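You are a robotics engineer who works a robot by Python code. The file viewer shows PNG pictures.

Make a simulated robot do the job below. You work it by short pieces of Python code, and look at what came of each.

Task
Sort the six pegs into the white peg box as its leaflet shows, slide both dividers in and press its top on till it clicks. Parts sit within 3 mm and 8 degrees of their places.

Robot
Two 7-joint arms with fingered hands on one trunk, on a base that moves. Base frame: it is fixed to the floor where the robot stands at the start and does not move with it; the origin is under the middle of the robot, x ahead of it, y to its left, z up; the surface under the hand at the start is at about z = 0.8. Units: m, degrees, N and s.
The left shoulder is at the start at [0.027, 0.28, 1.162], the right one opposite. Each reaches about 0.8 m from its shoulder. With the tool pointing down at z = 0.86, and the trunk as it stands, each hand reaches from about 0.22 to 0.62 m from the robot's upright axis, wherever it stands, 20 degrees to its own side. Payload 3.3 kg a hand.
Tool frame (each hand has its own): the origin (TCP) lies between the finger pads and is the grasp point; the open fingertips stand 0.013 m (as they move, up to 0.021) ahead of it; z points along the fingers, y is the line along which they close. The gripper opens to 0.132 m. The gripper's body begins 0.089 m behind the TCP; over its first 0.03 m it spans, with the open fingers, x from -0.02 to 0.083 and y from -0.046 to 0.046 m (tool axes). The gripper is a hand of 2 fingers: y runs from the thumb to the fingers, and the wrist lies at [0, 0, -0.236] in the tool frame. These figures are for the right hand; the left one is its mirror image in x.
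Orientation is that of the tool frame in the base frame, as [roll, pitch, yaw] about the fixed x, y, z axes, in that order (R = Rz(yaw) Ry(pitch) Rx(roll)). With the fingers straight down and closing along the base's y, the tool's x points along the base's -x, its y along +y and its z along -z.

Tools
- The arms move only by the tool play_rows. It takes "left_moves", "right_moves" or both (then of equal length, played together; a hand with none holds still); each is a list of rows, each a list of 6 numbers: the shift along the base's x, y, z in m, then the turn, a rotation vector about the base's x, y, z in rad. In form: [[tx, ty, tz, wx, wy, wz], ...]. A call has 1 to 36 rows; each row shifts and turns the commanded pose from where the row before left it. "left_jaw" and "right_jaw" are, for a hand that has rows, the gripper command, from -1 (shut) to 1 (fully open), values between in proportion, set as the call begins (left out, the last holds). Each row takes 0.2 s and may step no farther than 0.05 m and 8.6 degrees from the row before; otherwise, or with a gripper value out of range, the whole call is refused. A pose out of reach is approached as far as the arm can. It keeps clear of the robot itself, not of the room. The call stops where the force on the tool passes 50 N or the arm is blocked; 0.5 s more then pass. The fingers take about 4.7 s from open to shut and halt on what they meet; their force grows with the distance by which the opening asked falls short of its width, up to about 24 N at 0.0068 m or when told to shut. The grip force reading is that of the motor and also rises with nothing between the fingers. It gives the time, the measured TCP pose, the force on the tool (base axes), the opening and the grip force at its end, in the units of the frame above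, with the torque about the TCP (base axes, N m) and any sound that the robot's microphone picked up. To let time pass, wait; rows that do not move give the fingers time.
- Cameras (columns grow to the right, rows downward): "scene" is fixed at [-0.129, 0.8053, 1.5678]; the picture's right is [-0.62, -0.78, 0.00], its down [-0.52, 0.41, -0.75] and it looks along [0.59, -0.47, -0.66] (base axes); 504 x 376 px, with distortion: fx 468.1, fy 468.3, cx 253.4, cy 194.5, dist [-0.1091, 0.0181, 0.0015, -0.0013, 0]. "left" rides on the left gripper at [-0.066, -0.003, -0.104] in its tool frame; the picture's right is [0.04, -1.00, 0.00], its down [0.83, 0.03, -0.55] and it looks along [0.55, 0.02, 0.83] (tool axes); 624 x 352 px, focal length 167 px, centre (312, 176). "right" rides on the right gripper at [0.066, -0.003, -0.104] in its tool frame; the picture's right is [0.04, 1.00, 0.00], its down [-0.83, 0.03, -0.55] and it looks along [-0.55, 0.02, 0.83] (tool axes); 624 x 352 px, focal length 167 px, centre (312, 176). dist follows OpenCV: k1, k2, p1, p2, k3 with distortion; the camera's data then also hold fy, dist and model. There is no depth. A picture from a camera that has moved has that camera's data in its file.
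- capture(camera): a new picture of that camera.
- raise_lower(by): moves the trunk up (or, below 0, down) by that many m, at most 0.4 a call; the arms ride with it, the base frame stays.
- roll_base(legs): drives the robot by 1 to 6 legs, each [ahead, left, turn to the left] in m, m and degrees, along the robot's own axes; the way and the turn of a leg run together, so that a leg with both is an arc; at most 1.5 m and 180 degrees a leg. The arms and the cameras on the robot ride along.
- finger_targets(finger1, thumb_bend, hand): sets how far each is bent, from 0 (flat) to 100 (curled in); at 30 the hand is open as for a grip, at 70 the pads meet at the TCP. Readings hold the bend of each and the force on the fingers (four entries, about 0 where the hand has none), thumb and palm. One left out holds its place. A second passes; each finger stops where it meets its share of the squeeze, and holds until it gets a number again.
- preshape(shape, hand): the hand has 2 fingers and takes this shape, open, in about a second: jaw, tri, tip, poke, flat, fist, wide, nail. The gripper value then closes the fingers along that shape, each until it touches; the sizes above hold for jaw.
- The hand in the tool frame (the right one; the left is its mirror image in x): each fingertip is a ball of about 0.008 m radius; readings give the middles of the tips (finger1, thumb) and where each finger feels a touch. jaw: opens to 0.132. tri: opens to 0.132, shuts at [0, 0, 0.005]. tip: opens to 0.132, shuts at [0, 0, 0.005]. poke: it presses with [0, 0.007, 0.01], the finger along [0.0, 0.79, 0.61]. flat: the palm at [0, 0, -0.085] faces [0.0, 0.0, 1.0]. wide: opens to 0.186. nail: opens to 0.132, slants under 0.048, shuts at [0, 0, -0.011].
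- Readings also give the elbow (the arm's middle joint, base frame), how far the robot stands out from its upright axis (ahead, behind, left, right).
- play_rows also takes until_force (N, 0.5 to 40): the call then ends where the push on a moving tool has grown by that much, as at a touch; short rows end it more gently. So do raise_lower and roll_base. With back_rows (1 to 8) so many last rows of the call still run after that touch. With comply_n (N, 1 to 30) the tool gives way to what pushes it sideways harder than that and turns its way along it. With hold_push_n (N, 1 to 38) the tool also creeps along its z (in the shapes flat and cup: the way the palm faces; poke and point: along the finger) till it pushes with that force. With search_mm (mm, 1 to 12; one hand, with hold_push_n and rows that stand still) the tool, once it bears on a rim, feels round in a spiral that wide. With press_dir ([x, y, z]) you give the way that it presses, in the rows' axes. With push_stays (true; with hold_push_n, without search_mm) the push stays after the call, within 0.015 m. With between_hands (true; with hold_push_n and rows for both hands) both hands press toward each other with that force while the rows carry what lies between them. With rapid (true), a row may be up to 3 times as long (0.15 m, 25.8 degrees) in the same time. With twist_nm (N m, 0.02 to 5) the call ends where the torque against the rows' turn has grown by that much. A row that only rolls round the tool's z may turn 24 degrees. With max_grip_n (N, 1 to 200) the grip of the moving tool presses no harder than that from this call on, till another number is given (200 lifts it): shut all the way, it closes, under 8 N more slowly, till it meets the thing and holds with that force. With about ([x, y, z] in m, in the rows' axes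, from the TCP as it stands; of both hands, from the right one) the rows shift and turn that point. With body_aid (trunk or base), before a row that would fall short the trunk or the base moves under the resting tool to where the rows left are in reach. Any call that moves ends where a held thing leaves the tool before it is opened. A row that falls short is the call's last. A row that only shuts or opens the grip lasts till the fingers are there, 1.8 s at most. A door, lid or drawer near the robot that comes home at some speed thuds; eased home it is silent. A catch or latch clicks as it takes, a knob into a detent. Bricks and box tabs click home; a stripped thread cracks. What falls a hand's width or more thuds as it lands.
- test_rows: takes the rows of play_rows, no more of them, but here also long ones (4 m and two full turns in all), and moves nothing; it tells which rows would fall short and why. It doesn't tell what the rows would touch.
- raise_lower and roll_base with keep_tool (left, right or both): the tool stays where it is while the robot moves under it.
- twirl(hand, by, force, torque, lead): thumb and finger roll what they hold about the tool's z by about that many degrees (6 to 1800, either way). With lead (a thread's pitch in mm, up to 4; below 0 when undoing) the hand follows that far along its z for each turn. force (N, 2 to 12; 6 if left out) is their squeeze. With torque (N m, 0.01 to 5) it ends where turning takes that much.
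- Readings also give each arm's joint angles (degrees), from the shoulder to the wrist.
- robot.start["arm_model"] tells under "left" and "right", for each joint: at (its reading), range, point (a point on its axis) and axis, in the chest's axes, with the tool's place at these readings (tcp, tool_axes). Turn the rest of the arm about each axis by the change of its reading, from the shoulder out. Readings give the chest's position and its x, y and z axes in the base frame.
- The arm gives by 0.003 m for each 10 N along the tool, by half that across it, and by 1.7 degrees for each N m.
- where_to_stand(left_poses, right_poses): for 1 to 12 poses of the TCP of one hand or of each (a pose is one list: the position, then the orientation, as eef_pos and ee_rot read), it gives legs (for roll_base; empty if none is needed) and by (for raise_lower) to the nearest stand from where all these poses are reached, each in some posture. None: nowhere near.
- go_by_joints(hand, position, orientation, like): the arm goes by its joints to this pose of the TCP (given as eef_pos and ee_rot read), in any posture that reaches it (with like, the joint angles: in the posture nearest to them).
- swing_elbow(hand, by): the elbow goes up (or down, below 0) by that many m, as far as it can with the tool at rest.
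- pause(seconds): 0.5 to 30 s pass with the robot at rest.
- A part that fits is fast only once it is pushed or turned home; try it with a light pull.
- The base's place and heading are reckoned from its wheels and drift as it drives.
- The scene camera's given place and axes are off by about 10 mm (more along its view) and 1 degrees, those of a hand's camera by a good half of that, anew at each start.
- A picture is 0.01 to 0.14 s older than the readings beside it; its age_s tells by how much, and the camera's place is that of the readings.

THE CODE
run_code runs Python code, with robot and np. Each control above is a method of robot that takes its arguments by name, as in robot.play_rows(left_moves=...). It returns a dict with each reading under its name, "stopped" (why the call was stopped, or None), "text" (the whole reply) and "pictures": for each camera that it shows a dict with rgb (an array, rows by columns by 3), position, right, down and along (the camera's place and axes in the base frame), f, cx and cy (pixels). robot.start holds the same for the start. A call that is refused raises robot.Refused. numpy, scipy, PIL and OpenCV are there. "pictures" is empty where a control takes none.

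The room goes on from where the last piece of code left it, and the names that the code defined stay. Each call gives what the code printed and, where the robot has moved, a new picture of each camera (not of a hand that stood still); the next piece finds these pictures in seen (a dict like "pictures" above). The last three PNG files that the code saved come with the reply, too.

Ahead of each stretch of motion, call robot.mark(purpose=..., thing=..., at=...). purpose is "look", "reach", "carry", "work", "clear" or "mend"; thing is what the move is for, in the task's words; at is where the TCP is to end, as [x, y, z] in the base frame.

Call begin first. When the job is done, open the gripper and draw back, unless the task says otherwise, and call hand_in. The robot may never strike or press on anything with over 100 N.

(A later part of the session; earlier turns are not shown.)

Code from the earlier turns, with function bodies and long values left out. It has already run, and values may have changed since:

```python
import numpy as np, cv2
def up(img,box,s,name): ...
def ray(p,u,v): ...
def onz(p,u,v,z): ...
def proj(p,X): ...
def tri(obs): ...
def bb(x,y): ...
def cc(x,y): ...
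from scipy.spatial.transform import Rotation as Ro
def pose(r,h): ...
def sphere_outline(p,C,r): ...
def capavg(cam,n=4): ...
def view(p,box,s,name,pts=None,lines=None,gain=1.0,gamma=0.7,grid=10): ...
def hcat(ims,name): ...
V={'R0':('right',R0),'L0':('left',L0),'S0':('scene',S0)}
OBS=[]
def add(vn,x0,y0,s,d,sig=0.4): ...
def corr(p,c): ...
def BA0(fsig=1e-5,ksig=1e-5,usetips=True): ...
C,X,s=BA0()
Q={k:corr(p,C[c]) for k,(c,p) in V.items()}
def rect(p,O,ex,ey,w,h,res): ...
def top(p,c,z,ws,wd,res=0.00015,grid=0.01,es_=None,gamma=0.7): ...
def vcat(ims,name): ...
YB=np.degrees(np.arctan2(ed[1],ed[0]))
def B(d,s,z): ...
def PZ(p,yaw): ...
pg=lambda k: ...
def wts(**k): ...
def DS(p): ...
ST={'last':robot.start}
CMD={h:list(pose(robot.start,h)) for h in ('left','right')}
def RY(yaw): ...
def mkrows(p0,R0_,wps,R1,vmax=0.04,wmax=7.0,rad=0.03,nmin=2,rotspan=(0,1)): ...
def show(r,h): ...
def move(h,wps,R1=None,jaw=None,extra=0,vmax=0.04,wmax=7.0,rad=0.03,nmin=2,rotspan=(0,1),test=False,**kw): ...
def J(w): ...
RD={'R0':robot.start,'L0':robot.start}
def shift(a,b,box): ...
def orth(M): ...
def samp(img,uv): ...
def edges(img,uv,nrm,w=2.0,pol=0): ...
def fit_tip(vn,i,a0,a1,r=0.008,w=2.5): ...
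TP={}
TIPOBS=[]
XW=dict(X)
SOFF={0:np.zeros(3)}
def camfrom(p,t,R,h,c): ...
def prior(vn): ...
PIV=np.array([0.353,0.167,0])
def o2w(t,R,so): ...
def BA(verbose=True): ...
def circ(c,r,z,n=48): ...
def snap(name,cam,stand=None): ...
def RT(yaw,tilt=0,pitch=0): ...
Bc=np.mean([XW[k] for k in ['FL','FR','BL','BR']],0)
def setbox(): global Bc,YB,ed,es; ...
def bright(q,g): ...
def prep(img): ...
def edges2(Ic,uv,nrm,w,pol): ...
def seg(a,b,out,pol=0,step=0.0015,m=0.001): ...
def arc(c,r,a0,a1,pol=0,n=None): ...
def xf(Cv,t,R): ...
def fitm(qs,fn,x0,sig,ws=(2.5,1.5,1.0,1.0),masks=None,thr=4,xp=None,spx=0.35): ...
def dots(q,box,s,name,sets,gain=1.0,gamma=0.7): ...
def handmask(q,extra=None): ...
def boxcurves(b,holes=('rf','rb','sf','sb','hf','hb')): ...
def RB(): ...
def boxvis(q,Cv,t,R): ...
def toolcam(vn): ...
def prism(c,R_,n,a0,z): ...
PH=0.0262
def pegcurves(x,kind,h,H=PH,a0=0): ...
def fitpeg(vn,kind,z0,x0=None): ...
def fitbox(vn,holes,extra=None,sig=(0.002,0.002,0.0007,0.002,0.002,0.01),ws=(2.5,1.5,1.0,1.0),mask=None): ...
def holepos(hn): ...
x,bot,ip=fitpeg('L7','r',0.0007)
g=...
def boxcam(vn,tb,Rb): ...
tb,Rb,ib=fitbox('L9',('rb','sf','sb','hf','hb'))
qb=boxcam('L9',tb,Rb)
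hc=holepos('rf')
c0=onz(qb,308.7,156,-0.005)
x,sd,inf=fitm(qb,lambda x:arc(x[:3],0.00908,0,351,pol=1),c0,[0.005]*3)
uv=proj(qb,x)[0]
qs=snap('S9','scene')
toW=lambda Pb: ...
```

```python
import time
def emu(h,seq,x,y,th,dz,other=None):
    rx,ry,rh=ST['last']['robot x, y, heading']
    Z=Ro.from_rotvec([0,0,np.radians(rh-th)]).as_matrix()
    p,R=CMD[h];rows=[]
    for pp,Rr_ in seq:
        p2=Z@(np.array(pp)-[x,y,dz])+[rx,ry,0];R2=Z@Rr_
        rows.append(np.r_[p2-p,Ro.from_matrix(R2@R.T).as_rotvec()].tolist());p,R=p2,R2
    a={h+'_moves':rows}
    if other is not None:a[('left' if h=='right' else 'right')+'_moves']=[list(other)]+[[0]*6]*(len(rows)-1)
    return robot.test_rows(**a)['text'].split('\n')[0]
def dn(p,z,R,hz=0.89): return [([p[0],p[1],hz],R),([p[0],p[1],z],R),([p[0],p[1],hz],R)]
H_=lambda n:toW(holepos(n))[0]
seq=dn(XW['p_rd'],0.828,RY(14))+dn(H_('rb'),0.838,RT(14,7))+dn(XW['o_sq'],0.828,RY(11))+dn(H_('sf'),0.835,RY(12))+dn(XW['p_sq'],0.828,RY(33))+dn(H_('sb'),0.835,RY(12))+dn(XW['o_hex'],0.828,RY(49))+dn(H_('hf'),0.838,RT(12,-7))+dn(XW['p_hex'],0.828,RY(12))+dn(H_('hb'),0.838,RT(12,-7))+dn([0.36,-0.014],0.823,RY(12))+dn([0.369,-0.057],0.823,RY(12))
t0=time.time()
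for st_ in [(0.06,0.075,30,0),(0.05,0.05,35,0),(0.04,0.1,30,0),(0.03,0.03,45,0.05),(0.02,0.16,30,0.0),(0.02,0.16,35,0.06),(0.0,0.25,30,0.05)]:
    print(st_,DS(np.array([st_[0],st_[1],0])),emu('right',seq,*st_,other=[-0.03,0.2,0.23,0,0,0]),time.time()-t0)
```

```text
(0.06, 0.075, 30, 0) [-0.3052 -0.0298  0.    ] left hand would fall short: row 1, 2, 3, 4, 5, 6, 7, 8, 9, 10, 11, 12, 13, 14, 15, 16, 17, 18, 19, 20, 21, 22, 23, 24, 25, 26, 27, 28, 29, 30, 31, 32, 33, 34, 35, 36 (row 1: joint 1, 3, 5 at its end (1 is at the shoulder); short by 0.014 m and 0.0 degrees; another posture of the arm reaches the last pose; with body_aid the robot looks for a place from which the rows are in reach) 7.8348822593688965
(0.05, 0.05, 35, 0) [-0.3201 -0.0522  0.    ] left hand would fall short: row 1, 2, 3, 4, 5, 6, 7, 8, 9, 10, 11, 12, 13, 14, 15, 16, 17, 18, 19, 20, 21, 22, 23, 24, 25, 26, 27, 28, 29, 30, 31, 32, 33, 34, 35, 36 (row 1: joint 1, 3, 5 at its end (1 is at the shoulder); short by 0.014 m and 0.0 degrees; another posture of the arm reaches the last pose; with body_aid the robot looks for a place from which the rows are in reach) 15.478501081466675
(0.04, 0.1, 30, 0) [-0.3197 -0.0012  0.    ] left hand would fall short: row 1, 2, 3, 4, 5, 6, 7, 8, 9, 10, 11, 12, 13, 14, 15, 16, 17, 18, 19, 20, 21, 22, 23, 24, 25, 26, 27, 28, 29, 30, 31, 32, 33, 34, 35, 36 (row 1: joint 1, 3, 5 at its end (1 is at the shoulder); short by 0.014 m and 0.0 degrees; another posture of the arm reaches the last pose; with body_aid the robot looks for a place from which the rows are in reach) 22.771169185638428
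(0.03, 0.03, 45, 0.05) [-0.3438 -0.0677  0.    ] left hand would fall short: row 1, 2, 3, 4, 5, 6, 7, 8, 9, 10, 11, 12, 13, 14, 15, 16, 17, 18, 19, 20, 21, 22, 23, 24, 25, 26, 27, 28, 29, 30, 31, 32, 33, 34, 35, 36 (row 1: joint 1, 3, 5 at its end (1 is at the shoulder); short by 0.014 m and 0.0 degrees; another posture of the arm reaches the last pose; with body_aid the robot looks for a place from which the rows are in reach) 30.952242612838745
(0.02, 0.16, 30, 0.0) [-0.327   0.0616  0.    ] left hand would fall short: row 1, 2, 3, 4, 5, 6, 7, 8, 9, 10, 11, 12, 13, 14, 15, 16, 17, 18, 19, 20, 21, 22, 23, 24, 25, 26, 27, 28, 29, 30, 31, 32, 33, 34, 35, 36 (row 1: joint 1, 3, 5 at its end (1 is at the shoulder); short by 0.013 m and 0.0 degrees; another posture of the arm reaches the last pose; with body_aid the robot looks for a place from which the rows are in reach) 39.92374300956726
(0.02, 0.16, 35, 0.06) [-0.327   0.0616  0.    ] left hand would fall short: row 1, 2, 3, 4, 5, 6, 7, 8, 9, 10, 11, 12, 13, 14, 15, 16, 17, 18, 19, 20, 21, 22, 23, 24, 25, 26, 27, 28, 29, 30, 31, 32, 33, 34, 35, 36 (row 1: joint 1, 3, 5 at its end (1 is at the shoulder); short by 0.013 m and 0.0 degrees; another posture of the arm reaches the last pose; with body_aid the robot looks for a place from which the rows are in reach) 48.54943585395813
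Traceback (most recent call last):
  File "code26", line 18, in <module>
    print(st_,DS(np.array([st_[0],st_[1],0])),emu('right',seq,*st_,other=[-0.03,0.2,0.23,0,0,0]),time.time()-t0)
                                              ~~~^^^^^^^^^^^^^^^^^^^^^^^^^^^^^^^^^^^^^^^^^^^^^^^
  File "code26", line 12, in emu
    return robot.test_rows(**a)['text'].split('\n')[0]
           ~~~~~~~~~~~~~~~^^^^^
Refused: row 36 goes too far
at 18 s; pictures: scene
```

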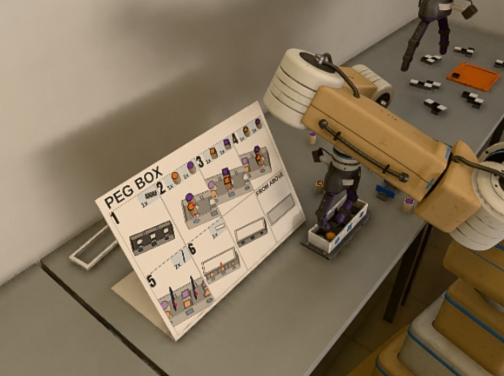

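```python
def emu(h,seq,x,y,th,dz,other=None):
    rx,ry,rh=ST['last']['robot x, y, heading']
    Z=Ro.from_rotvec([0,0,np.radians(rh-th)]).as_matrix()
    p,R=CMD[h];rows=[]
    for pp,Rr_ in seq:
        p2=Z@(np.array(pp)-[x,y,dz])+[rx,ry,0];R2=Z@Rr_
        rows.append(np.r_[p2-p,Ro.from_matrix(R2@R.T).as_rotvec()].tolist());p,R=p2,R2
    a={h+'_moves':rows}
    if other is not None:a[('left' if h=='right' else 'right')+'_moves']=[list(other)]+[[0]*6]*(len(rows)-1)
    try: return ' | '.join(l[:330] for l in robot.test_rows(**a)['text'].split('\n') if 'fingertips' not in l)
    except robot.Refused as e: return str(e)
for st_ in [(0.06,0.075,30,0),(0.04,0.1,30,0),(0.03,0.03,45,0.05),(0.03,0.16,30,0.0),(0.02,0.16,35,0.06)]:
    print(st_,DS(np.array([st_[0],st_[1],0])),emu('right',seq[:-1],*st_,other=[-0.02,0.08,0.09,0,0,0]))
```

```text
(0.06, 0.075, 30, 0) [-0.3052 -0.0298  0.    ] right hand would fall short: row 13, 14, 15, 16, 31, 32, 33, 34, 35 (row 13: joint 4 at its end (1 is at the shoulder); short by 0.08 m and 9.0 degrees; the last pose is in reach with the trunk moved by 0.05 m; with body_aid the robot looks for a place from which the rows are in reach)
(0.04, 0.1, 30, 0) [-0.3197 -0.0012  0.    ] right hand would fall short: row 13, 14, 15, 16, 31, 32, 33, 34, 35 (row 13: joint 4 at its end (1 is at the shoulder); short by 0.093 m and 10.0 degrees; the last pose is in reach with the trunk moved by 0.05 m; with body_aid the robot looks for a place from which the rows are in reach)
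(0.03, 0.03, 45, 0.05) [-0.3438 -0.0677  0.    ] right hand would fall short: row 13, 14, 15, 16, 31, 32, 33, 34, 35 (row 13: joint 4 at its end (1 is at the shoulder); short by 0.08 m and 9.0 degrees; the last pose is in reach with the trunk moved by 0.05 m; with body_aid the robot looks for a place from which the rows are in reach)
(0.03, 0.16, 30, 0.0) [-0.3172  0.0596  0.    ] right hand would fall short: row 13, 14, 15, 16, 25, 31, 32, 33, 34, 35 (row 13: joint 3, 4 at its end (1 is at the shoulder); short by 0.136 m and 15.0 degrees; the last pose is in reach with the trunk moved by 0.05 m; with body_aid the robot looks for a place from which the rows are in reach)
(0.02, 0.16, 35, 0.06) [-0.327   0.0616  0.    ] right hand would fall short: row 13, 14, 15, 16, 31, 32, 33, 34, 35 (row 13: joint 3, 4 at its end (1 is at the shoulder); short by 0.14 m and 15.0 degrees; another posture of the arm reaches the last pose; with body_aid the robot looks for a place from which the rows are in reach)
at 18 s; pictures: scene
```

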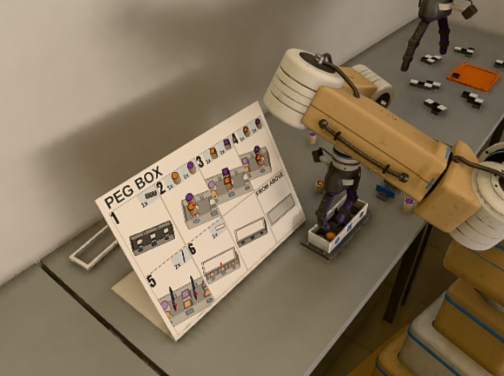

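```python
for st_ in [(0.05,0.0,20,0),(0.06,0.01,18,0),(0.05,-0.01,24,0),(0.06,0.02,22,0.04)]:
    print(st_,DS(np.array([st_[0],st_[1],0])),emu('right',seq[:-1],*st_,other=[-0.02,0.10,0.09,0,0,0]))
```

```text
(0.05, 0.0, 20, 0) [-0.3303 -0.1012  0.    ] right hand would fall short: row 4, 5, 6, 7, 10, 11, 12, 16, 17, 18, 19, 22, 23, 24, 28, 29, 30 (row 4: the arm would meet the robot's body; short by 0.069 m and 1.0 degrees; another posture of the arm reaches the last pose; with body_aid the robot looks for a place from which the rows are in reach)
(0.06, 0.01, 18, 0) [-0.3185 -0.0934  0.    ] right hand would fall short: row 4, 5, 6, 7, 10, 11, 12, 16, 17, 18, 19, 22, 23, 24, 28, 29, 30 (row 4: the arm would meet the robot's body; short by 0.072 m and 1.0 degrees; another posture of the arm reaches the last pose; with body_aid the robot looks for a place from which the rows are in reach)
(0.05, -0.01, 24, 0) [-0.3324 -0.1109  0.    ] right hand would fall short: row 4, 5, 6, 10, 11, 12, 16, 17, 18 (row 4: the arm would meet the robot's body; short by 0.043 m and 1.0 degrees; another posture of the arm reaches the last pose; with body_aid the robot looks for a place from which the rows are in reach)
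(0.06, 0.02, 22, 0.04) [-0.3164 -0.0836  0.    ] right hand would fall short: row 4, 5, 6, 13, 15 (row 4: the arm would meet the robot's body; short by 0.016 m and 0.0 degrees; another posture of the arm reaches the last pose; with body_aid the robot looks for a place from which the rows are in reach)
at 18 s; pictures: scene
```

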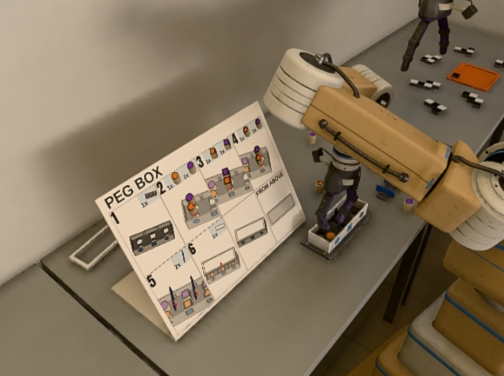

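```python
for st_ in [(0.06,0.0,28,0.13),(0.05,0.0,30,0.12),(0.06,0.02,26,0.12),(0.04,0.0,35,0.15),(0.0,0.0,45,0.15)]:
    print(st_,DS(np.array([st_[0],st_[1],0])),emu('right',seq[:-1],*st_,other=[-0.02,0.10,0.0,0,0,0]))
```

```text
(0.06, 0.0, 28, 0.13) [-0.3205 -0.1032  0.    ] right hand would fall short: row 5, 6 (row 5: the arm would meet the robot's body; short by 0.052 m and 0.0 degrees; another posture of the arm reaches the last pose; with body_aid the robot looks for a place from which the rows are in reach)
(0.05, 0.0, 30, 0.12) [-0.3303 -0.1012  0.    ] every row is in reach
(0.06, 0.02, 26, 0.12) [-0.3164 -0.0836  0.    ] right hand would fall short: row 5 (row 5: the arm would meet the robot's body; short by 0.014 m and 0.0 degrees; another posture of the arm reaches the last pose; with body_aid the robot looks for a place from which the rows are in reach)
(0.04, 0.0, 35, 0.15) [-0.3401 -0.0991  0.    ] every row is in reach
(0.0, 0.0, 45, 0.15) [-0.3793 -0.0909  0.    ] every row is in reach
at 18 s; pictures: scene
```

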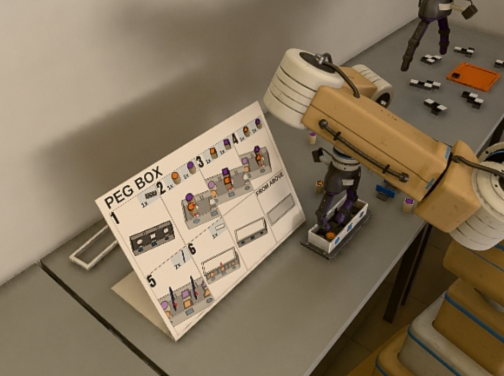

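```python
t1=emu('right',seq[:-1],0.04,0.0,35,0.14);print(t1)
if 'every' in t1:
    robot.mark(purpose='reach',thing='purple round peg',at=[XW['p_rd'][0],XW['p_rd'][1],0.828])
    r=robot.raise_lower(by=0.14);print(r['stopped'],r['left_eef_pos'],r['right_eef_pos'],r['chest position'],r['chest axes'])
    r=robot.roll_base(legs=[[0.04,-0.011,35]]);ST['last']=r;print(r['text'])
    ST['stand']=1
    for h in ('left','right'):CMD[h]=list(pose(r,h))
    q=snap('R10','right');snap('L10','left');snap('S10','scene')
    view(q,(200,20,440,180),6,'a.png',pts=proj(q,np.array(list(XW.values()))))
```

```text
every row is in reach
None [0.3298, 0.2138, 1.0096] [0.3942, -0.1086, 1.2736] [0.0056, 0.0017, 1.3008] [[0.9999, 0.0, -0.0103], [0.0, 1.0, -0.0008], [0.0103, 0.0008, 0.9999]]
t: 23.0
left_eef_pos: [0.1893, 0.3655, 1.0097]
left_ee_rot: [175.3, -0.8, -145.3]
left_ft_force: [0.6, -0.1, -0.1]
left_wrist_torque: [0.03, 0.0, -0.02]
left_grip_width: 0.0236
left_grip_force: 0.0
left_shape: jaw
left_bend: [62.0, 63.0]
left_finger forces: [0.0, 0.0, 0.1, 0.0, 0.0, 0.0]
left_fingertips: [[-0.0002, 0.0204, 0.0058], [-0.0004, -0.0212, 0.0048]]
left_joint angles: [102.0, 26.1, -102.1, 117.1, -83.8, 6.7, -89.9]
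left_elbow: [0.0591, 0.4824, 1.3526]
right_eef_pos: [0.4253, 0.1375, 1.2745]
right_ee_rot: [-179.9, -0.1, -145.3]
right_ft_force: [0.4, 0.1, 0.8]
right_wrist_torque: [0.02, 0.02, 0.01]
right_grip_width: 0.1323
right_grip_force: 0.1
right_shape: jaw
right_bend: [30.0, 30.0]
right_finger forces: [0.0, 0.0, 0.1, 0.1, 0.1, 0.1]
right_fingertips: [[0.0003, 0.0747, 0.0048], [0.0001, -0.0739, 0.0047]]
right_joint angles: [144.6, -7.2, -126.1, 64.7, -84.3, 65.3, 56.3]
right_elbow: [0.3327, -0.0671, 1.526]
trunk travel left (down, up): [-0.583, 0.177]
robot x, y, heading: [0.0379, 0.0017, 34.8]
stands out: [0.444, 0.308, 0.445, 0.337]
chest position: [0.043, 0.0061, 1.3008]
chest axes: [[0.8232, 0.5677, -0.0102], [-0.5677, 0.8232, -0.0007], [0.008, 0.0063, 0.9999]]
at 23 s; pictures: scene, right, left, a.png
```

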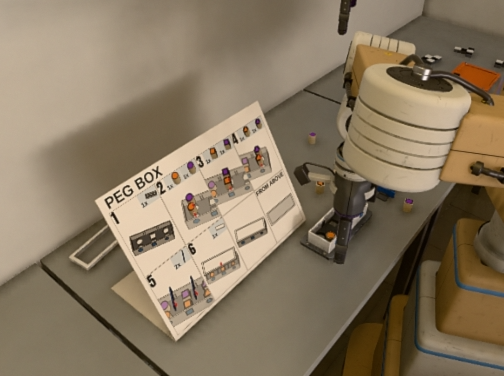

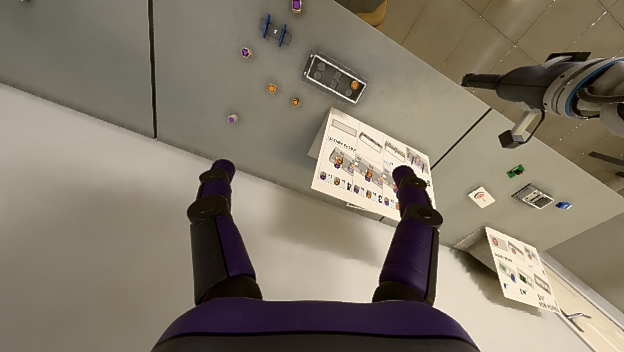

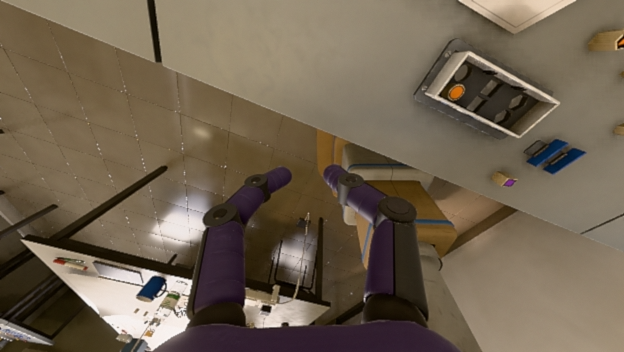

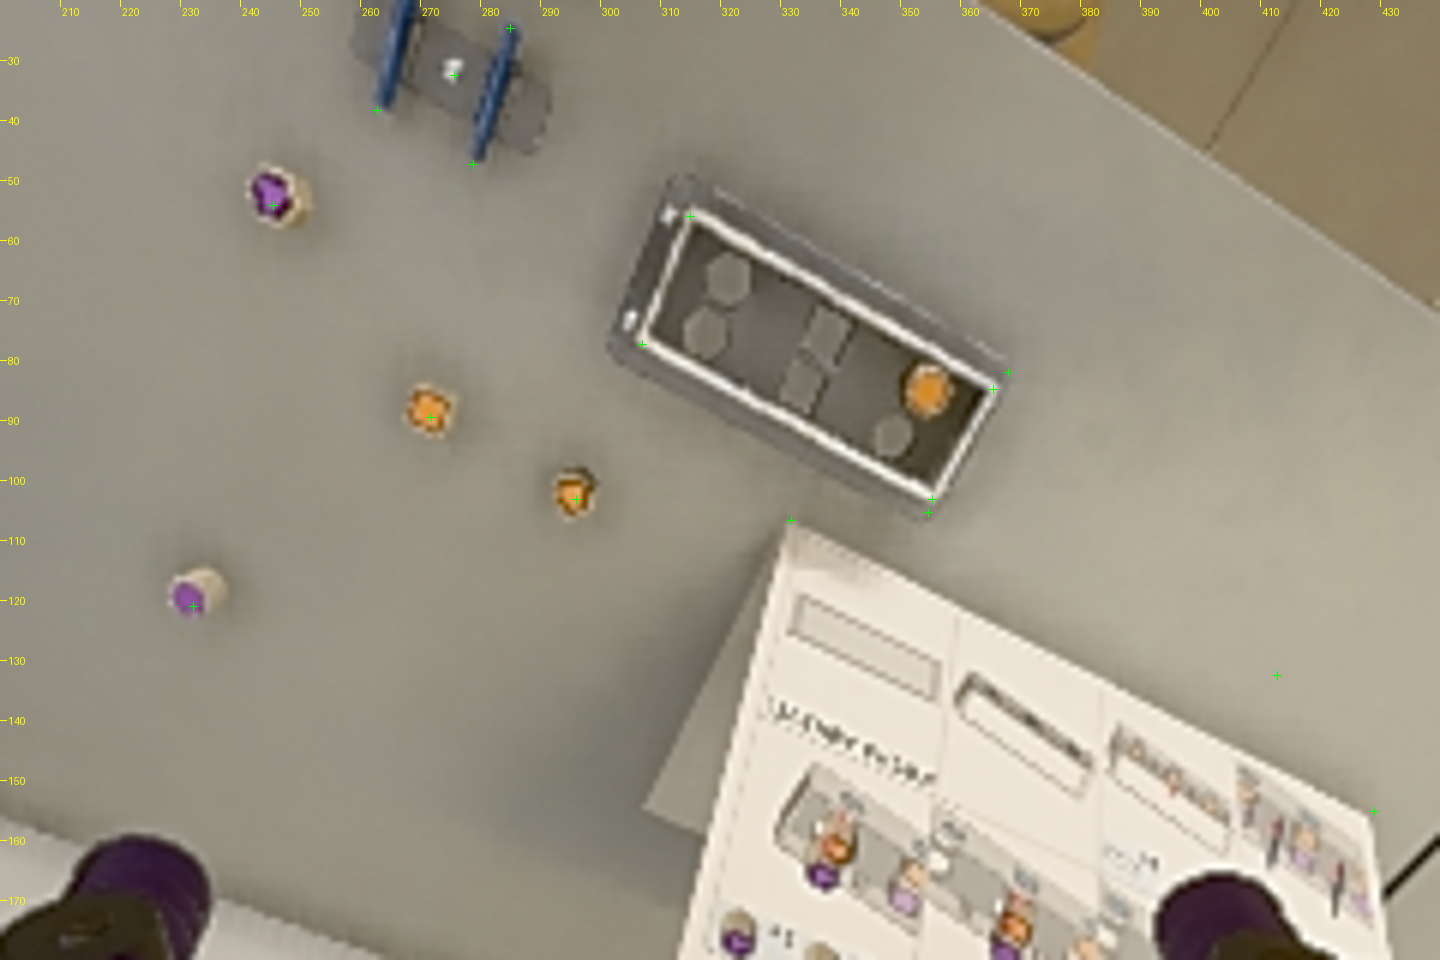

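```python
add('R10',200,20,6,dict(p_hex=(270,195),o_sq=(429,411),o_hex=(574,494),p_rd=(187,597),screw=(453,69),lBR=(789,522)),0.35)
CORN={'FL':(-1,1),'BL':(1,1),'BR':(1,-1),'FR':(-1,-1)}
def addbox(vn,holes,sig=0.25,extra=None,**k):
    tb,Rb,ib=fitbox(vn,holes,extra,**k);qb=boxcam(vn,tb,Rb)
    OBS[:]=[o for o in OBS if not(o[0]==vn and o[1] in CORN)]
    for n,(a,b) in CORN.items():
        u,v=proj(qb,[a*0.0275,b*0.0817,0])[0]
        if 0<u<624 and 0<v<352: OBS.append((vn,n,u,v,sig))
    return tb,Rb,ib
H5=('rb','sf','sb','hf','hb')
for vn in ['L0','R0','L4','L5','L9','L10','R10']: addbox(vn,H5,sig=0.3)
s=BA();setbox()
def w2o(t,R=np.eye(3)):
    so=SOFF[ST['stand']];Z=Ro.from_rotvec([0,0,so[2]]).as_matrix();return Z.T@(np.array(t)-PIV-[so[0],so[1],0])+PIV,Z.T@R
def sync(vn): h=V[vn][0];CMD[h]=list(w2o(*TP[vn]))
sync('R10')
g,R1=w2o([XW['p_rd'][0],XW['p_rd'][1],0.875],RY(14))
move('right',[g+[0,0,0.08],g],R1,rad=0.08,vmax=0.045,test=True)
r=move('right',[g+[0,0,0.08],g],R1,jaw=J(0.034),rad=0.08,vmax=0.045)
q=snap('R11','right')
view(q,(242,96,382,216),8,'a.png',pts=proj(q,XW['p_rd']))
```

```text
L0 box off [-0.33  0.23 -0.95] [ 0.   -0.06  0.13] sd [0.09 0.09 0.32] [383] 0.18
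R0 box off [ 0.06  0.33 -0.56] [-0.11  0.01  0.1 ] sd [0.1  0.25 0.41] [406] 0.1
L4 box off [-0.35  0.51  0.04] [ 0.03 -0.    0.18] sd [0.04 0.07 0.09] [354] 0.18
L5 box off [-1.05 -0.27 -0.07] [-0.11 -0.04  0.17] sd [0.03 0.07 0.08] [316] 0.19
L9 box off [-0.96  0.47 -0.53] [ 0.07 -0.    0.13] sd [0.03 0.08 0.09] [347] 0.18
L10 box off [-0.8  -2.56 -0.67] [ 0.27 -0.02 -0.39] sd [0.07 0.22 0.28] [384] 0.18
R10 box off [-1.17 -0.21 -1.01] [-0.05 -0.03 -0.43] sd [0.07 0.11 0.49] [420] 0.18
chi2 55.1 dof 161
left [ 1.64 -4.66 -6.97] [0.01 0.47 0.4 ]
right [ -0.07  -0.53 -11.45] [ 0.53 -0.41  0.23]
scene [-0.59  0.08  5.37] [0.42 0.45 0.04]
{'L1': [-0.0, 0.1, 0.3], 'L10': [-0.1, 0.2, -0.1], 'L2': [-0.8, -0.2, 0.2], 'L4': [0.4, 0.3, -0.5], 'L5': [0.2, 0.5, -0.1], 'L9': [0.3, -0.3, 0.2], 'R0': [0.1, -0.1, 0.1], 'R10': [0.1, -0.2, -0.3]} {1: array([0.0005, 0.002 , 0.0096]), 0: array([0., 0., 0.])}
{'BL': [0.3622, 0.2518, 0.8368], 'BR': [0.3957, 0.0927, 0.8368], 'FL': [0.3087, 0.2406, 0.8368], 'FR': [0.3421, 0.0814, 0.8368], 'd1b': [0.3845, -0.0086, 0.822], 'd1f': [0.3352, -0.019, 0.822], 'd2b': [0.3933, -0.052, 0.822], 'd2f': [0.3443, -0.0618, 0.822], 'gapB': [0.9005, -0.2411, 0.7955], 'lBL': [0.3279, 0.6185, 0.8038], 'lBR': [0.416, 0.2069, 0.8037], 'lTR': [0.5629, 0.2379, 1.0657], 'o_hex': [0.4725, 0.1058, 0.8271], 'o_rd': [0.3126, 0.4774, 0.8271], 'o_sq': [0.4841, 0.0266, 0.8271], 'p_hex': [0.451, -0.0733, 0.8271], 'p_rd': [0.6436, -0.0333, 0.8271], 'p_sq': [0.2902, -0.0151, 0.8271], 'plBL': [0.3682, 0.2658, 0.7983], 'plFL': [0.2956, 0.2509, 0.7988], 'screw': [0.363, -0.0346, 0.8036]}
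tip res [ 0.7 -0.   1.6 -0.5  0.4  0.2 -0.  -0.1 -0.5  1.8 -2.  -0.9  0.8  0.4
 -0.3 -0.6]
[0.3522 0.1666 0.8368] 11.855377065814002
17 every row is in reach
t=27.6 stop=None pos=[ 0.64   -0.0408  0.8768] err_mm=[-1.2 -2.7  1.8] roterr=[ 0.05  0.22 -0.25] F=[0.8, -0.2, -0.6] T=[0.01, -0.01, -0.01] w=0.0343 gf=0.1 bend=[60.0, 60.0] ff=[0.0, 0.0, 0.0, 0.0, 0.1, 0.0] tips=[[-0.0005, 0.0255, 0.0054], [0.0003, -0.0254, 0.0057]] q=[88.8, 29.8, -125.4, 58.5, -57.3, 16.8, 55.4] chest=[0.0454, 0.0047, 1.2999]
   + right joints allow a turn about the tool's z of : [140.0, -240.0]
at 28 s; pictures: scene, right, a.png
```

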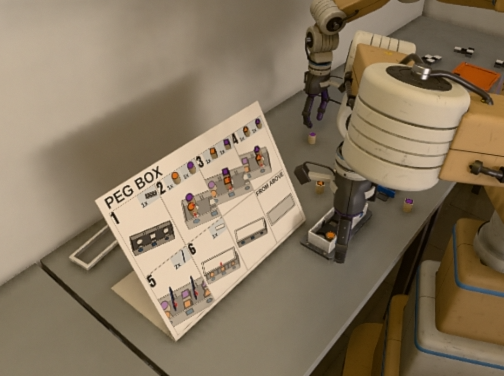

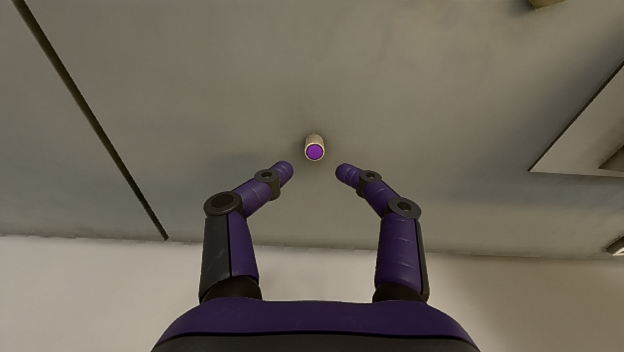

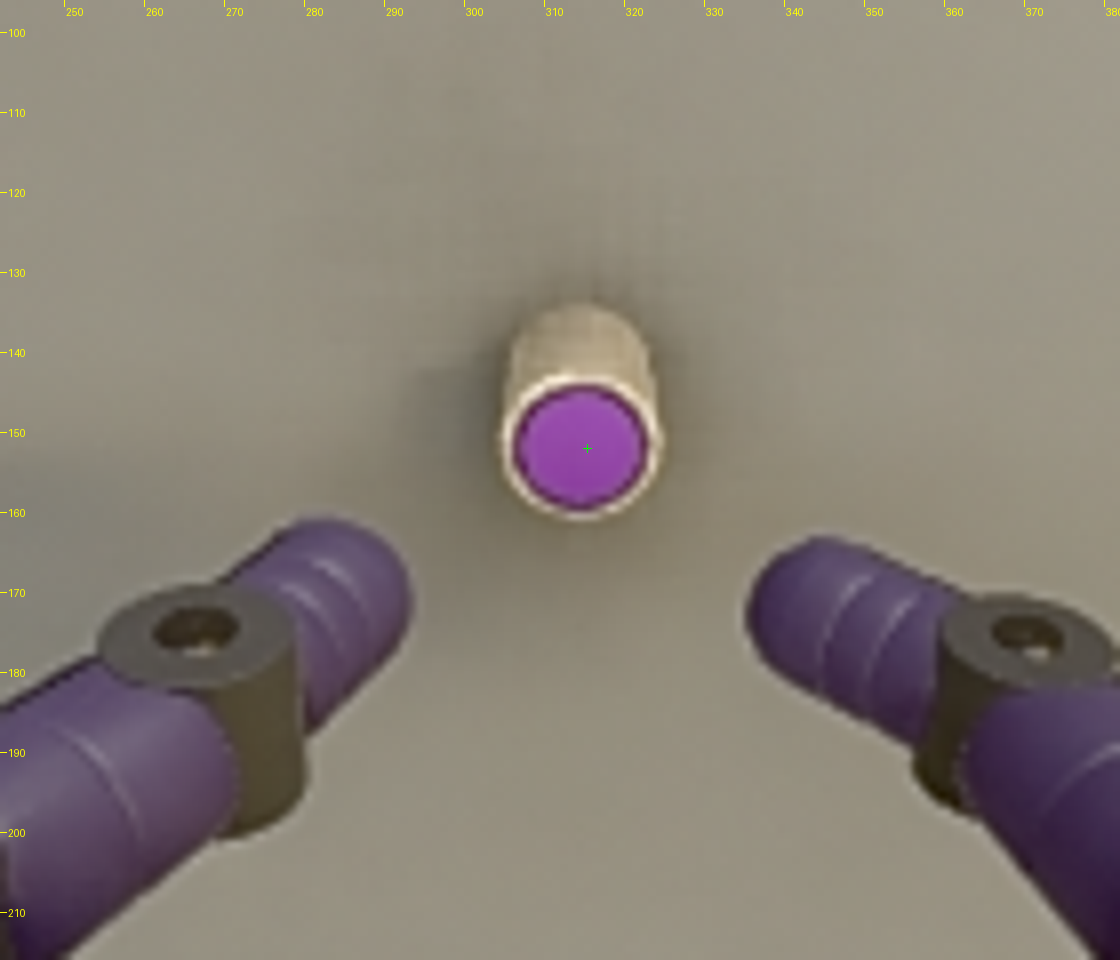

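```python
def capround(vn,c):
    x,sd,inf=fitm(Q[vn],lambda x:arc(x[:3],x[3],0,351,pol=1),np.r_[c,0.009],[0.003,0.003,1e-5,0.0005]);return x[:3],proj(Q[vn],x[:3])[0],x[3]
c,uv,rr=capround('R11',XW['p_rd']);print(c,uv,rr)
OBS.append(('R11','p_rd',*uv,0.2))
for i,a in [(0,(55,215)),(1,(-50,115))]: TIPOBS.append(('R11',i,fit_tip('R11',i,*a)))
s=BA();setbox();sync('R11')
ZT=XW['p_rd'][2]
def graspTCP(c,R,gd=0.0039): return np.array([c[0],c[1],ZT-gd])-R@np.array([0,0,0.0048])
R1=RT(YB,5);g,R1=w2o(graspTCP(XW['p_rd'],R1),R1)
r=move('right',[g+[0,0,0.018],g],R1,jaw=J(0.030),vmax=0.014,rotspan=(0,0.8))
q=snap('R12','right')
c,uv,rr=capround('R12',XW['p_rd']);t,R=TP['R12'];print(c,rr,'top in tool',R.T@(c-t)*1000)
for i,a in [(0,(55,215)),(1,(-50,115))]: TIPOBS.append(('R12',i,fit_tip('R12',i,*a)))
view(q,(262,126,362,226),8,'a.png',pts=[TIPOBS[-1][2],TIPOBS[-2][2],proj(q,c-[0,0,0.0039])[0]])
```

```text
[ 0.6438 -0.0343  0.8271] [314.5885 152.0794] 0.009156773003941217
R11 0 tip px [345.0399 172.91  ] shift [ 0.8237 -0.4855] with radius [ 0.9419 -0.3799  0.1265] n 17 rms 0.1744136035982614
R11 1 tip px [283.8411 170.7129] shift [0.6914 0.1235] with radius [-0.1207  0.7206  0.7962] n 18 rms 0.2998785850862923
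chi2 57.5 dof 167
left [ 1.67 -4.67 -6.9 ] [0.01 0.46 0.41]
right [ -0.13  -0.58 -11.36] [ 0.56 -0.43  0.24]
scene [-0.89  0.15  5.22] [0.41 0.47 0.05]
{'L10': [-0.0, 0.1, -0.0], 'L2': [-0.7, -0.2, 0.2], 'L4': [0.4, 0.3, -0.5], 'L5': [0.2, 0.5, -0.1], 'L9': [0.3, -0.3, 0.2], 'R0': [0.1, -0.1, 0.2], 'R10': [0.1, -0.2, -0.2], 'R11': [-0.1, 0.2, -0.0]} {1: array([0.0004, 0.0023, 0.0098]), 0: array([0., 0., 0.])}
{'BL': [0.3622, 0.2518, 0.8366], 'BR': [0.3956, 0.0926, 0.8366], 'FL': [0.3086, 0.2406, 0.8367], 'FR': [0.342, 0.0813, 0.8366], 'd1b': [0.3844, -0.0087, 0.8218], 'd1f': [0.335, -0.0191, 0.8218], 'd2b': [0.3931, -0.0521, 0.8218], 'd2f': [0.3441, -0.0619, 0.8218], 'gapB': [0.9004, -0.2414, 0.7953], 'lBL': [0.3279, 0.6186, 0.8036], 'lBR': [0.416, 0.2068, 0.8035], 'lTR': [0.563, 0.2378, 1.0655], 'o_hex': [0.4724, 0.1057, 0.8269], 'o_rd': [0.3126, 0.4774, 0.8269], 'o_sq': [0.484, 0.0265, 0.827], 'p_hex': [0.4509, -0.0734, 0.827], 'p_rd': [0.6437, -0.0338, 0.827], 'p_sq': [0.29, -0.0152, 0.827], 'plBL': [0.3681, 0.2659, 0.7983], 'plFL': [0.2956, 0.2511, 0.7987], 'screw': [0.3628, -0.0347, 0.8034]}
tip res [ 0.6  0.1  1.7 -0.5  0.8  0.4  0.1  0.1 -0.6  1.9 -1.9 -0.9  0.8  0.4
 -0.3 -0.6 -1.2 -0.   0.4 -0.5]
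[0.3521 0.1666 0.8366] 11.841013635780593
t=29.2 stop=None pos=[ 0.6433 -0.0388  0.8264] err_mm=[ 1.9  0.6 -1.4] roterr=[-0.18 -0.14  0.22] F=[-0.7, -0.1, -0.6] T=[0.0, 0.01, 0.01] w=0.0304 gf=0.1 bend=[61.0, 61.0] ff=[0.0, 0.0, 0.0, 0.1, 0.1, 0.0] tips=[[-0.0004, 0.0231, 0.0052], [0.0004, -0.0247, 0.0049]] q=[80.2, 29.5, -123.8, 50.3, -49.0, 18.9, 53.3] chest=[0.0455, 0.0047, 1.2999]
   + right joints allow a turn about the tool's z of : [360.0, -240.0]
[ 0.6444 -0.0334  0.827 ] 0.009176195694791556 top in tool [ 0.5661  0.526  -0.4105]
R12 0 tip px [342.5798 172.981 ] shift [ 1.0255 -0.4788] with radius [ 1.1128 -0.3837  0.103 ] n 17 rms 0.17428720479983878
R12 1 tip px [286.838  170.8411] shift [ 2.8753 -0.3058] with radius [ 2.7366 -0.219   0.1335] n 16 rms 0.23131874540419733
at 29 s; pictures: scene, right, a.png
```

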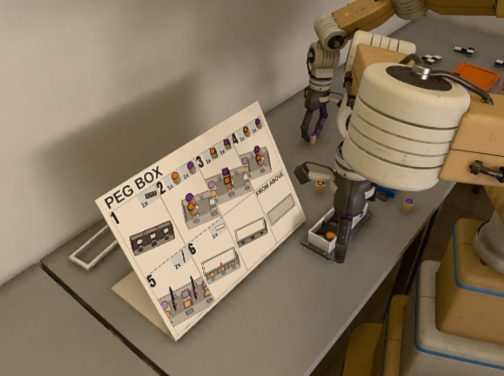

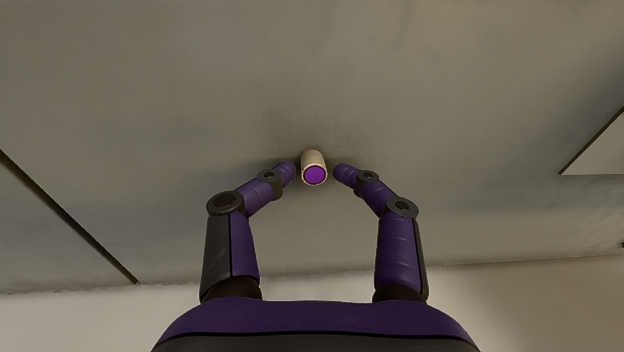

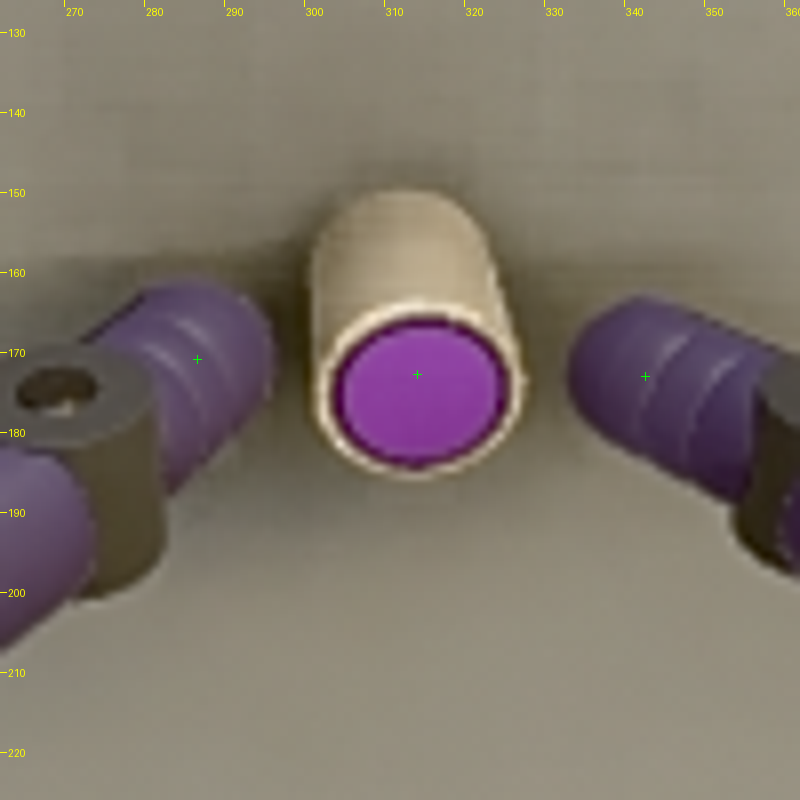

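```python
OBS.append(('R12','p_rd',*uv,0.2));s=BA(False);setbox();ZT=XW['p_rd'][2]
t,R=TP['R12'];z0=(R.T@(XW['p_rd']-t))[2];print('z0',z0,C['right'])
r=move('right',[CMD['right'][0]],jaw=-1,nmin=1,max_grip_n=8)
snap('R13','right')
def fitpeg(vn,kind,z0,x0=None,a0=0):
    h=V[vn][0];qt=toolcam(vn)
    x0=np.array([0,0,z0,0,0,0,0.0091,0.0106]) if x0 is None else np.array(x0,float)
    x,sd,inf=fitm(qt,lambda x:pegcurves(x,kind,h),x0,[0.002,0.002,0.0001,0.05,0.1,1e-4 if kind=='r' else 0.2,0.0003,0.0003])
    bot=x[:3]+Ro.from_rotvec(x[3:6]).apply([0,0,PH])
    print(vn,'peg top',(x[:3]*1000).round(2),'rot',np.degrees(x[3:6]).round(1),(x[6:]*1000).round(2),inf['n'],round(inf['med'],2),'bottom',(bot*1000).round(2))
    return x,bot,inf
x,bot,ip=fitpeg('R12','r',z0,[0.0005,0.0005,z0,np.radians(5),0,0,0.0091,0.0106])
x,bot,ip=fitpeg('R13','r',z0,x)
assert r['right_grip_width']>0.013 and min(r['right_finger forces'][0],r['right_finger forces'][4])>4
R1=RT(YB,6+np.degrees(x[3]));g,R1=w2o(H_('rb')+[0,0,0.033]-R1@bot,R1)
robot.mark(purpose='carry',thing='purple round peg',at=(g-[0,0,0.036]).tolist())
p0=CMD['right'][0];wp=[p0+[0,0,0.065],g+[0,0,0.022],g]
tr=move('right',wp,R1,vmax=0.04,rotspan=(0.15,0.9),test=True)
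if 'every' in tr['text']:
    r=move('right',wp,R1,vmax=0.04,rotspan=(0.15,0.9))
    q=snap('R14','right')
    x,bot,ip=fitpeg('R14','r',z0,x)
    tb,Rb,ib=fitbox('R14',H5,ip['M'][0])
    e=tb+Rb@bot-holepos('rb');print('peg bottom - hole (d,s,z) mm',e*1000)
    dots(q,(120,80,380,210),6,'a.png',[(ib['M'][0],(0,255,255)),(ib['E'][0],(255,0,0)),(ip['M'][0],(0,255,0))],gain=1.2)
```

```text
[0.3522 0.1665 0.8366] 11.852455716288798
z0 -0.0006710957607987293 [-0.0006 -0.0006 -0.0114  0.0093 -0.0068  0.0041]
t=30.5 stop=None pos=[ 0.6434 -0.0388  0.8266] err_mm=[ 2.   0.6 -1.2] roterr=[-0.18 -0.14  0.22] F=[0.6, 0.7, 0.0] T=[0.0, 0.02, 0.01] w=0.0177 gf=8.6 bend=[65.0, 65.0] ff=[7.0, 0.0, 0.0, 0.0, 6.9, 0.0] tips=[[-0.0002, 0.0168, 0.0056], [0.0003, -0.015, 0.0036]] q=[80.2, 29.6, -123.8, 50.4, -49.0, 18.8, 53.4] chest=[0.0455, 0.0047, 1.2999]
   + left_mean force : [0.17, 0.02, 0.03]
   + right_mean force : [0.19, -0.22, -0.14]
   + right_touch : [[-0.0001, 0.0114, 0.0049], [0.0, -0.0094, 0.0048]]
   + right joints allow a turn about the tool's z of : [360.0, -240.0]
R12 peg top [ 0.63  0.11 -0.67] rot [ 4.4 -0.8 -0. ] [ 9.12 10.66] [65] 0.1 bottom [ 0.26 -1.91 25.45]
R13 peg top [ 0.54  1.86 -0.67] rot [ 3.9 -0.6 -0. ] [ 9.13 10.72] [65] 0.09 bottom [ 0.25  0.07 25.47]
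18 every row is in reach
t=35.3 stop=None pos=[0.3566 0.2161 0.8689] err_mm=[ 1.8  0.9 -2.1] roterr=[-0.23 -0.05  0.2 ] F=[-0.2, 0.3, 0.3] T=[0.02, 0.04, 0.02] w=0.0178 gf=8.4 bend=[65.0, 65.0] ff=[7.2, 0.0, 0.1, 0.0, 7.2, 0.0] tips=[[-0.0002, 0.0168, 0.0056], [0.0003, -0.015, 0.0036]] q=[81.1, -4.5, -109.9, 73.2, -59.3, -5.7, 100.9] chest=[0.0444, 0.0058, 1.3014]
   + right_touch : [[0.0003, 0.0121, 0.0041], [-0.0003, -0.0093, 0.0052]]
   + right joints allow a turn about the tool's z of : [90.0, -150.0]
R14 peg top [ 0.5   1.89 -0.68] rot [ 3.7 -0.4 -0. ] [ 9.21 10.8 ] [65] 0.1 bottom [ 0.32  0.19 25.47]
R14 box off [ 0.09 -0.77 -1.07] [ 0.07 -0.14  0.13] sd [0.04 0.08 0.09] [323] 0.19
peg bottom - hole (d,s,z) mm [ 1.7746  0.7474 32.2722]
at 35 s; pictures: scene, right, a.png
```

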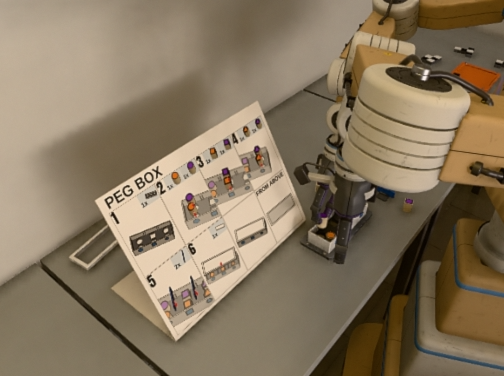

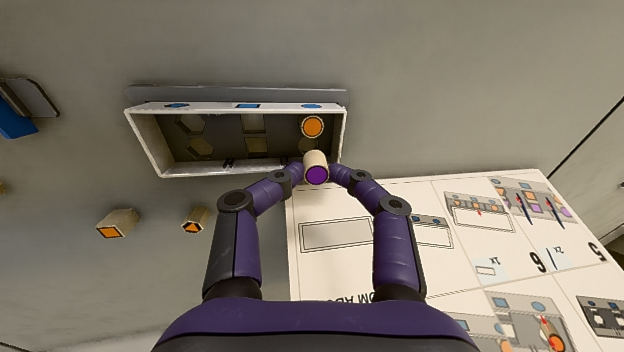

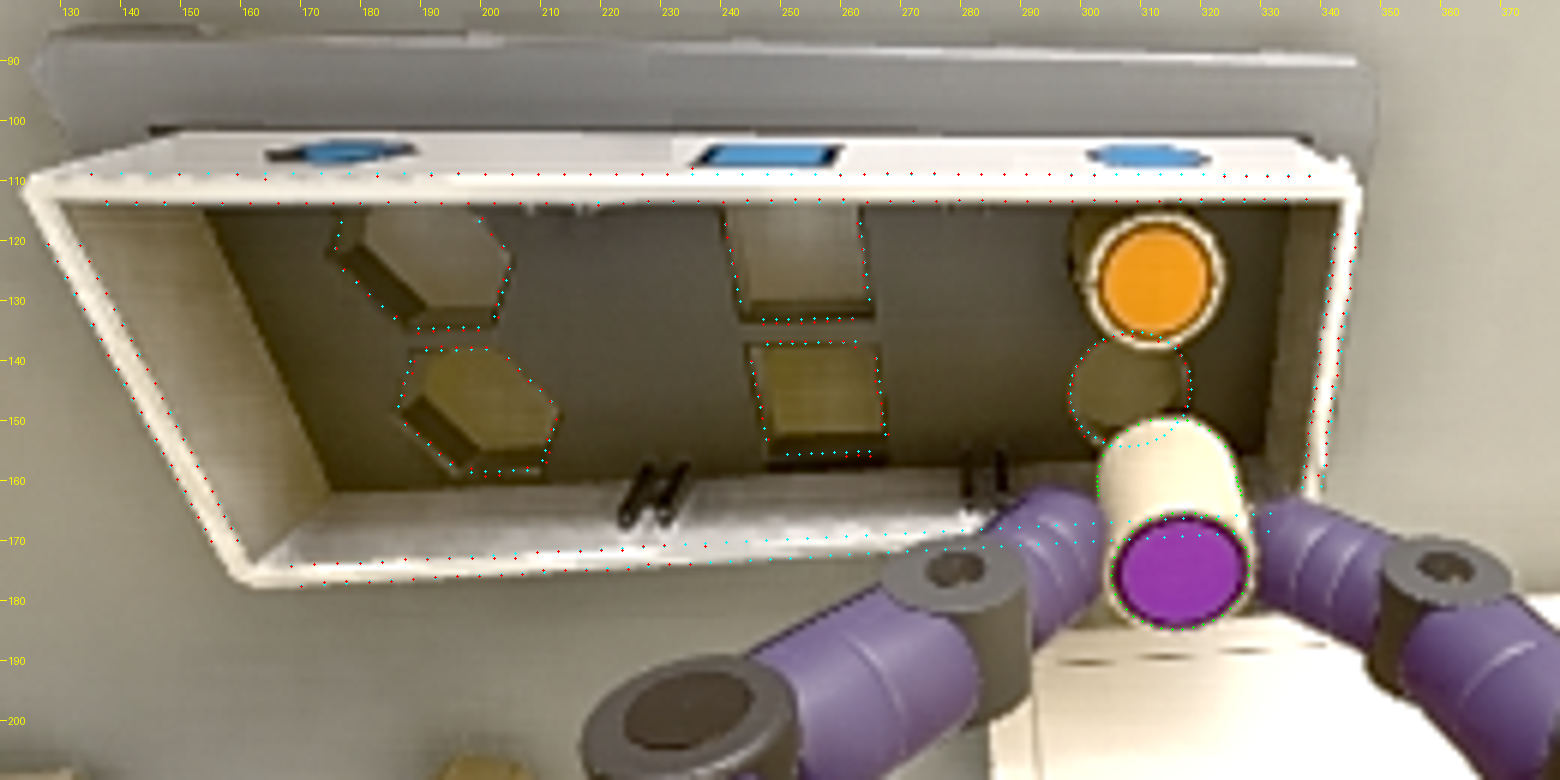

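```python
def RBo(): return w2o(np.zeros(3),RB())[1]
def measure(vn,kind,z0,x,hn,holes,**k):
    snap(vn,'right' if vn[0]=='R' else 'left')
    x,bot,ip=fitpeg(vn,kind,z0,np.r_[x[:2],z0,x[3:]])
    tb,Rb,ib=fitbox(vn,holes,ip['M'][0],**k)
    e=tb+Rb@bot-holepos(hn);Rp=Rb@Ro.from_rotvec(x[3:6]).as_matrix()@RY(0).T
    print('foot-hole (d,s,z) mm',(e*1000).round(2),'peg rot in box',np.degrees(Ro.from_matrix(Rp).as_rotvec()).round(1),'tool',(tb*1000).round(1))
    ST['m']=(ib,ip,tb,Rb)
    return x,bot,e,Rp
def goal(h,bot,e,Rp,dz,tilt):
    dR=Ro.from_rotvec([np.radians(tilt),0,0]).as_matrix()@Rp.T;M=RBo()
    p0,R0_=CMD[h];R1=M@dR@M.T@R0_
    return p0+R0_@bot-M@(e-[0,0,dz])-R1@bot,R1
Rp=Rb@Ro.from_rotvec(x[3:6]).as_matrix()@RY(0).T
g,R1=goal('right',bot,e,Rp,0.0045,8)
tr=move('right',[g+[0,0,0.018],g,g-[0,0,0.009]],R1,test=True,rotspan=(0,0.4))
if 'every' in tr['text']:
    r=move('right',[g+[0,0,0.018],g],R1,vmax=0.008,rotspan=(0,0.5),until_force=4)
    x,bot,e,Rp=measure('R15','r',z0,x,'rb',('sf','sb','hf','hb'));ib,ip=ST['m'][:2]
    dots(Q['R15'],(90,80,380,220),5,'a.png',[(ib['M'][0],(0,255,255)),(ib['E'][0],(255,0,0)),(ip['M'][0],(0,255,0))],gain=1.2)
```

```text
2 every row is in reach
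t=37.1 stop=None pos=[0.356  0.2129 0.842 ] err_mm=[ 2.5 -0.4 -1. ] roterr=[-0.34 -0.24  0.14] F=[0.6, -0.1, 0.2] T=[0.0, -0.01, 0.01] w=0.0178 gf=7.8 bend=[65.0, 65.0] ff=[7.3, 0.0, 0.1, 0.0, 7.3, 0.0] tips=[[-0.0002, 0.0168, 0.0056], [0.0003, -0.015, 0.0036]] q=[77.1, -3.2, -111.5, 72.0, -54.7, -8.3, 98.0] chest=[0.0444, 0.0058, 1.3014]
   + right_touch : [[0.0008, 0.0116, 0.0044], [-0.0001, -0.0085, 0.0045]]
   + right joints allow a turn about the tool's z of : [120.0, -290.0]
R15 peg top [ 0.55  1.84 -0.67] rot [ 3.5 -1.1 -0. ] [ 9.16 10.87] [63] 0.1 bottom [ 0.03  0.23 25.47]
R15 box off [ 0.87 -1.24 -0.38] [-0.01 -0.11  0.03] sd [0.04 0.08 0.08] [269] 0.25
foot-hole (d,s,z) mm [-0.24 -0.63  4.53] peg rot in box [ 8.1 -0.9 -0. ] tool [12.4 48.   5.7]
at 37 s; pictures: scene, right, a.png
```

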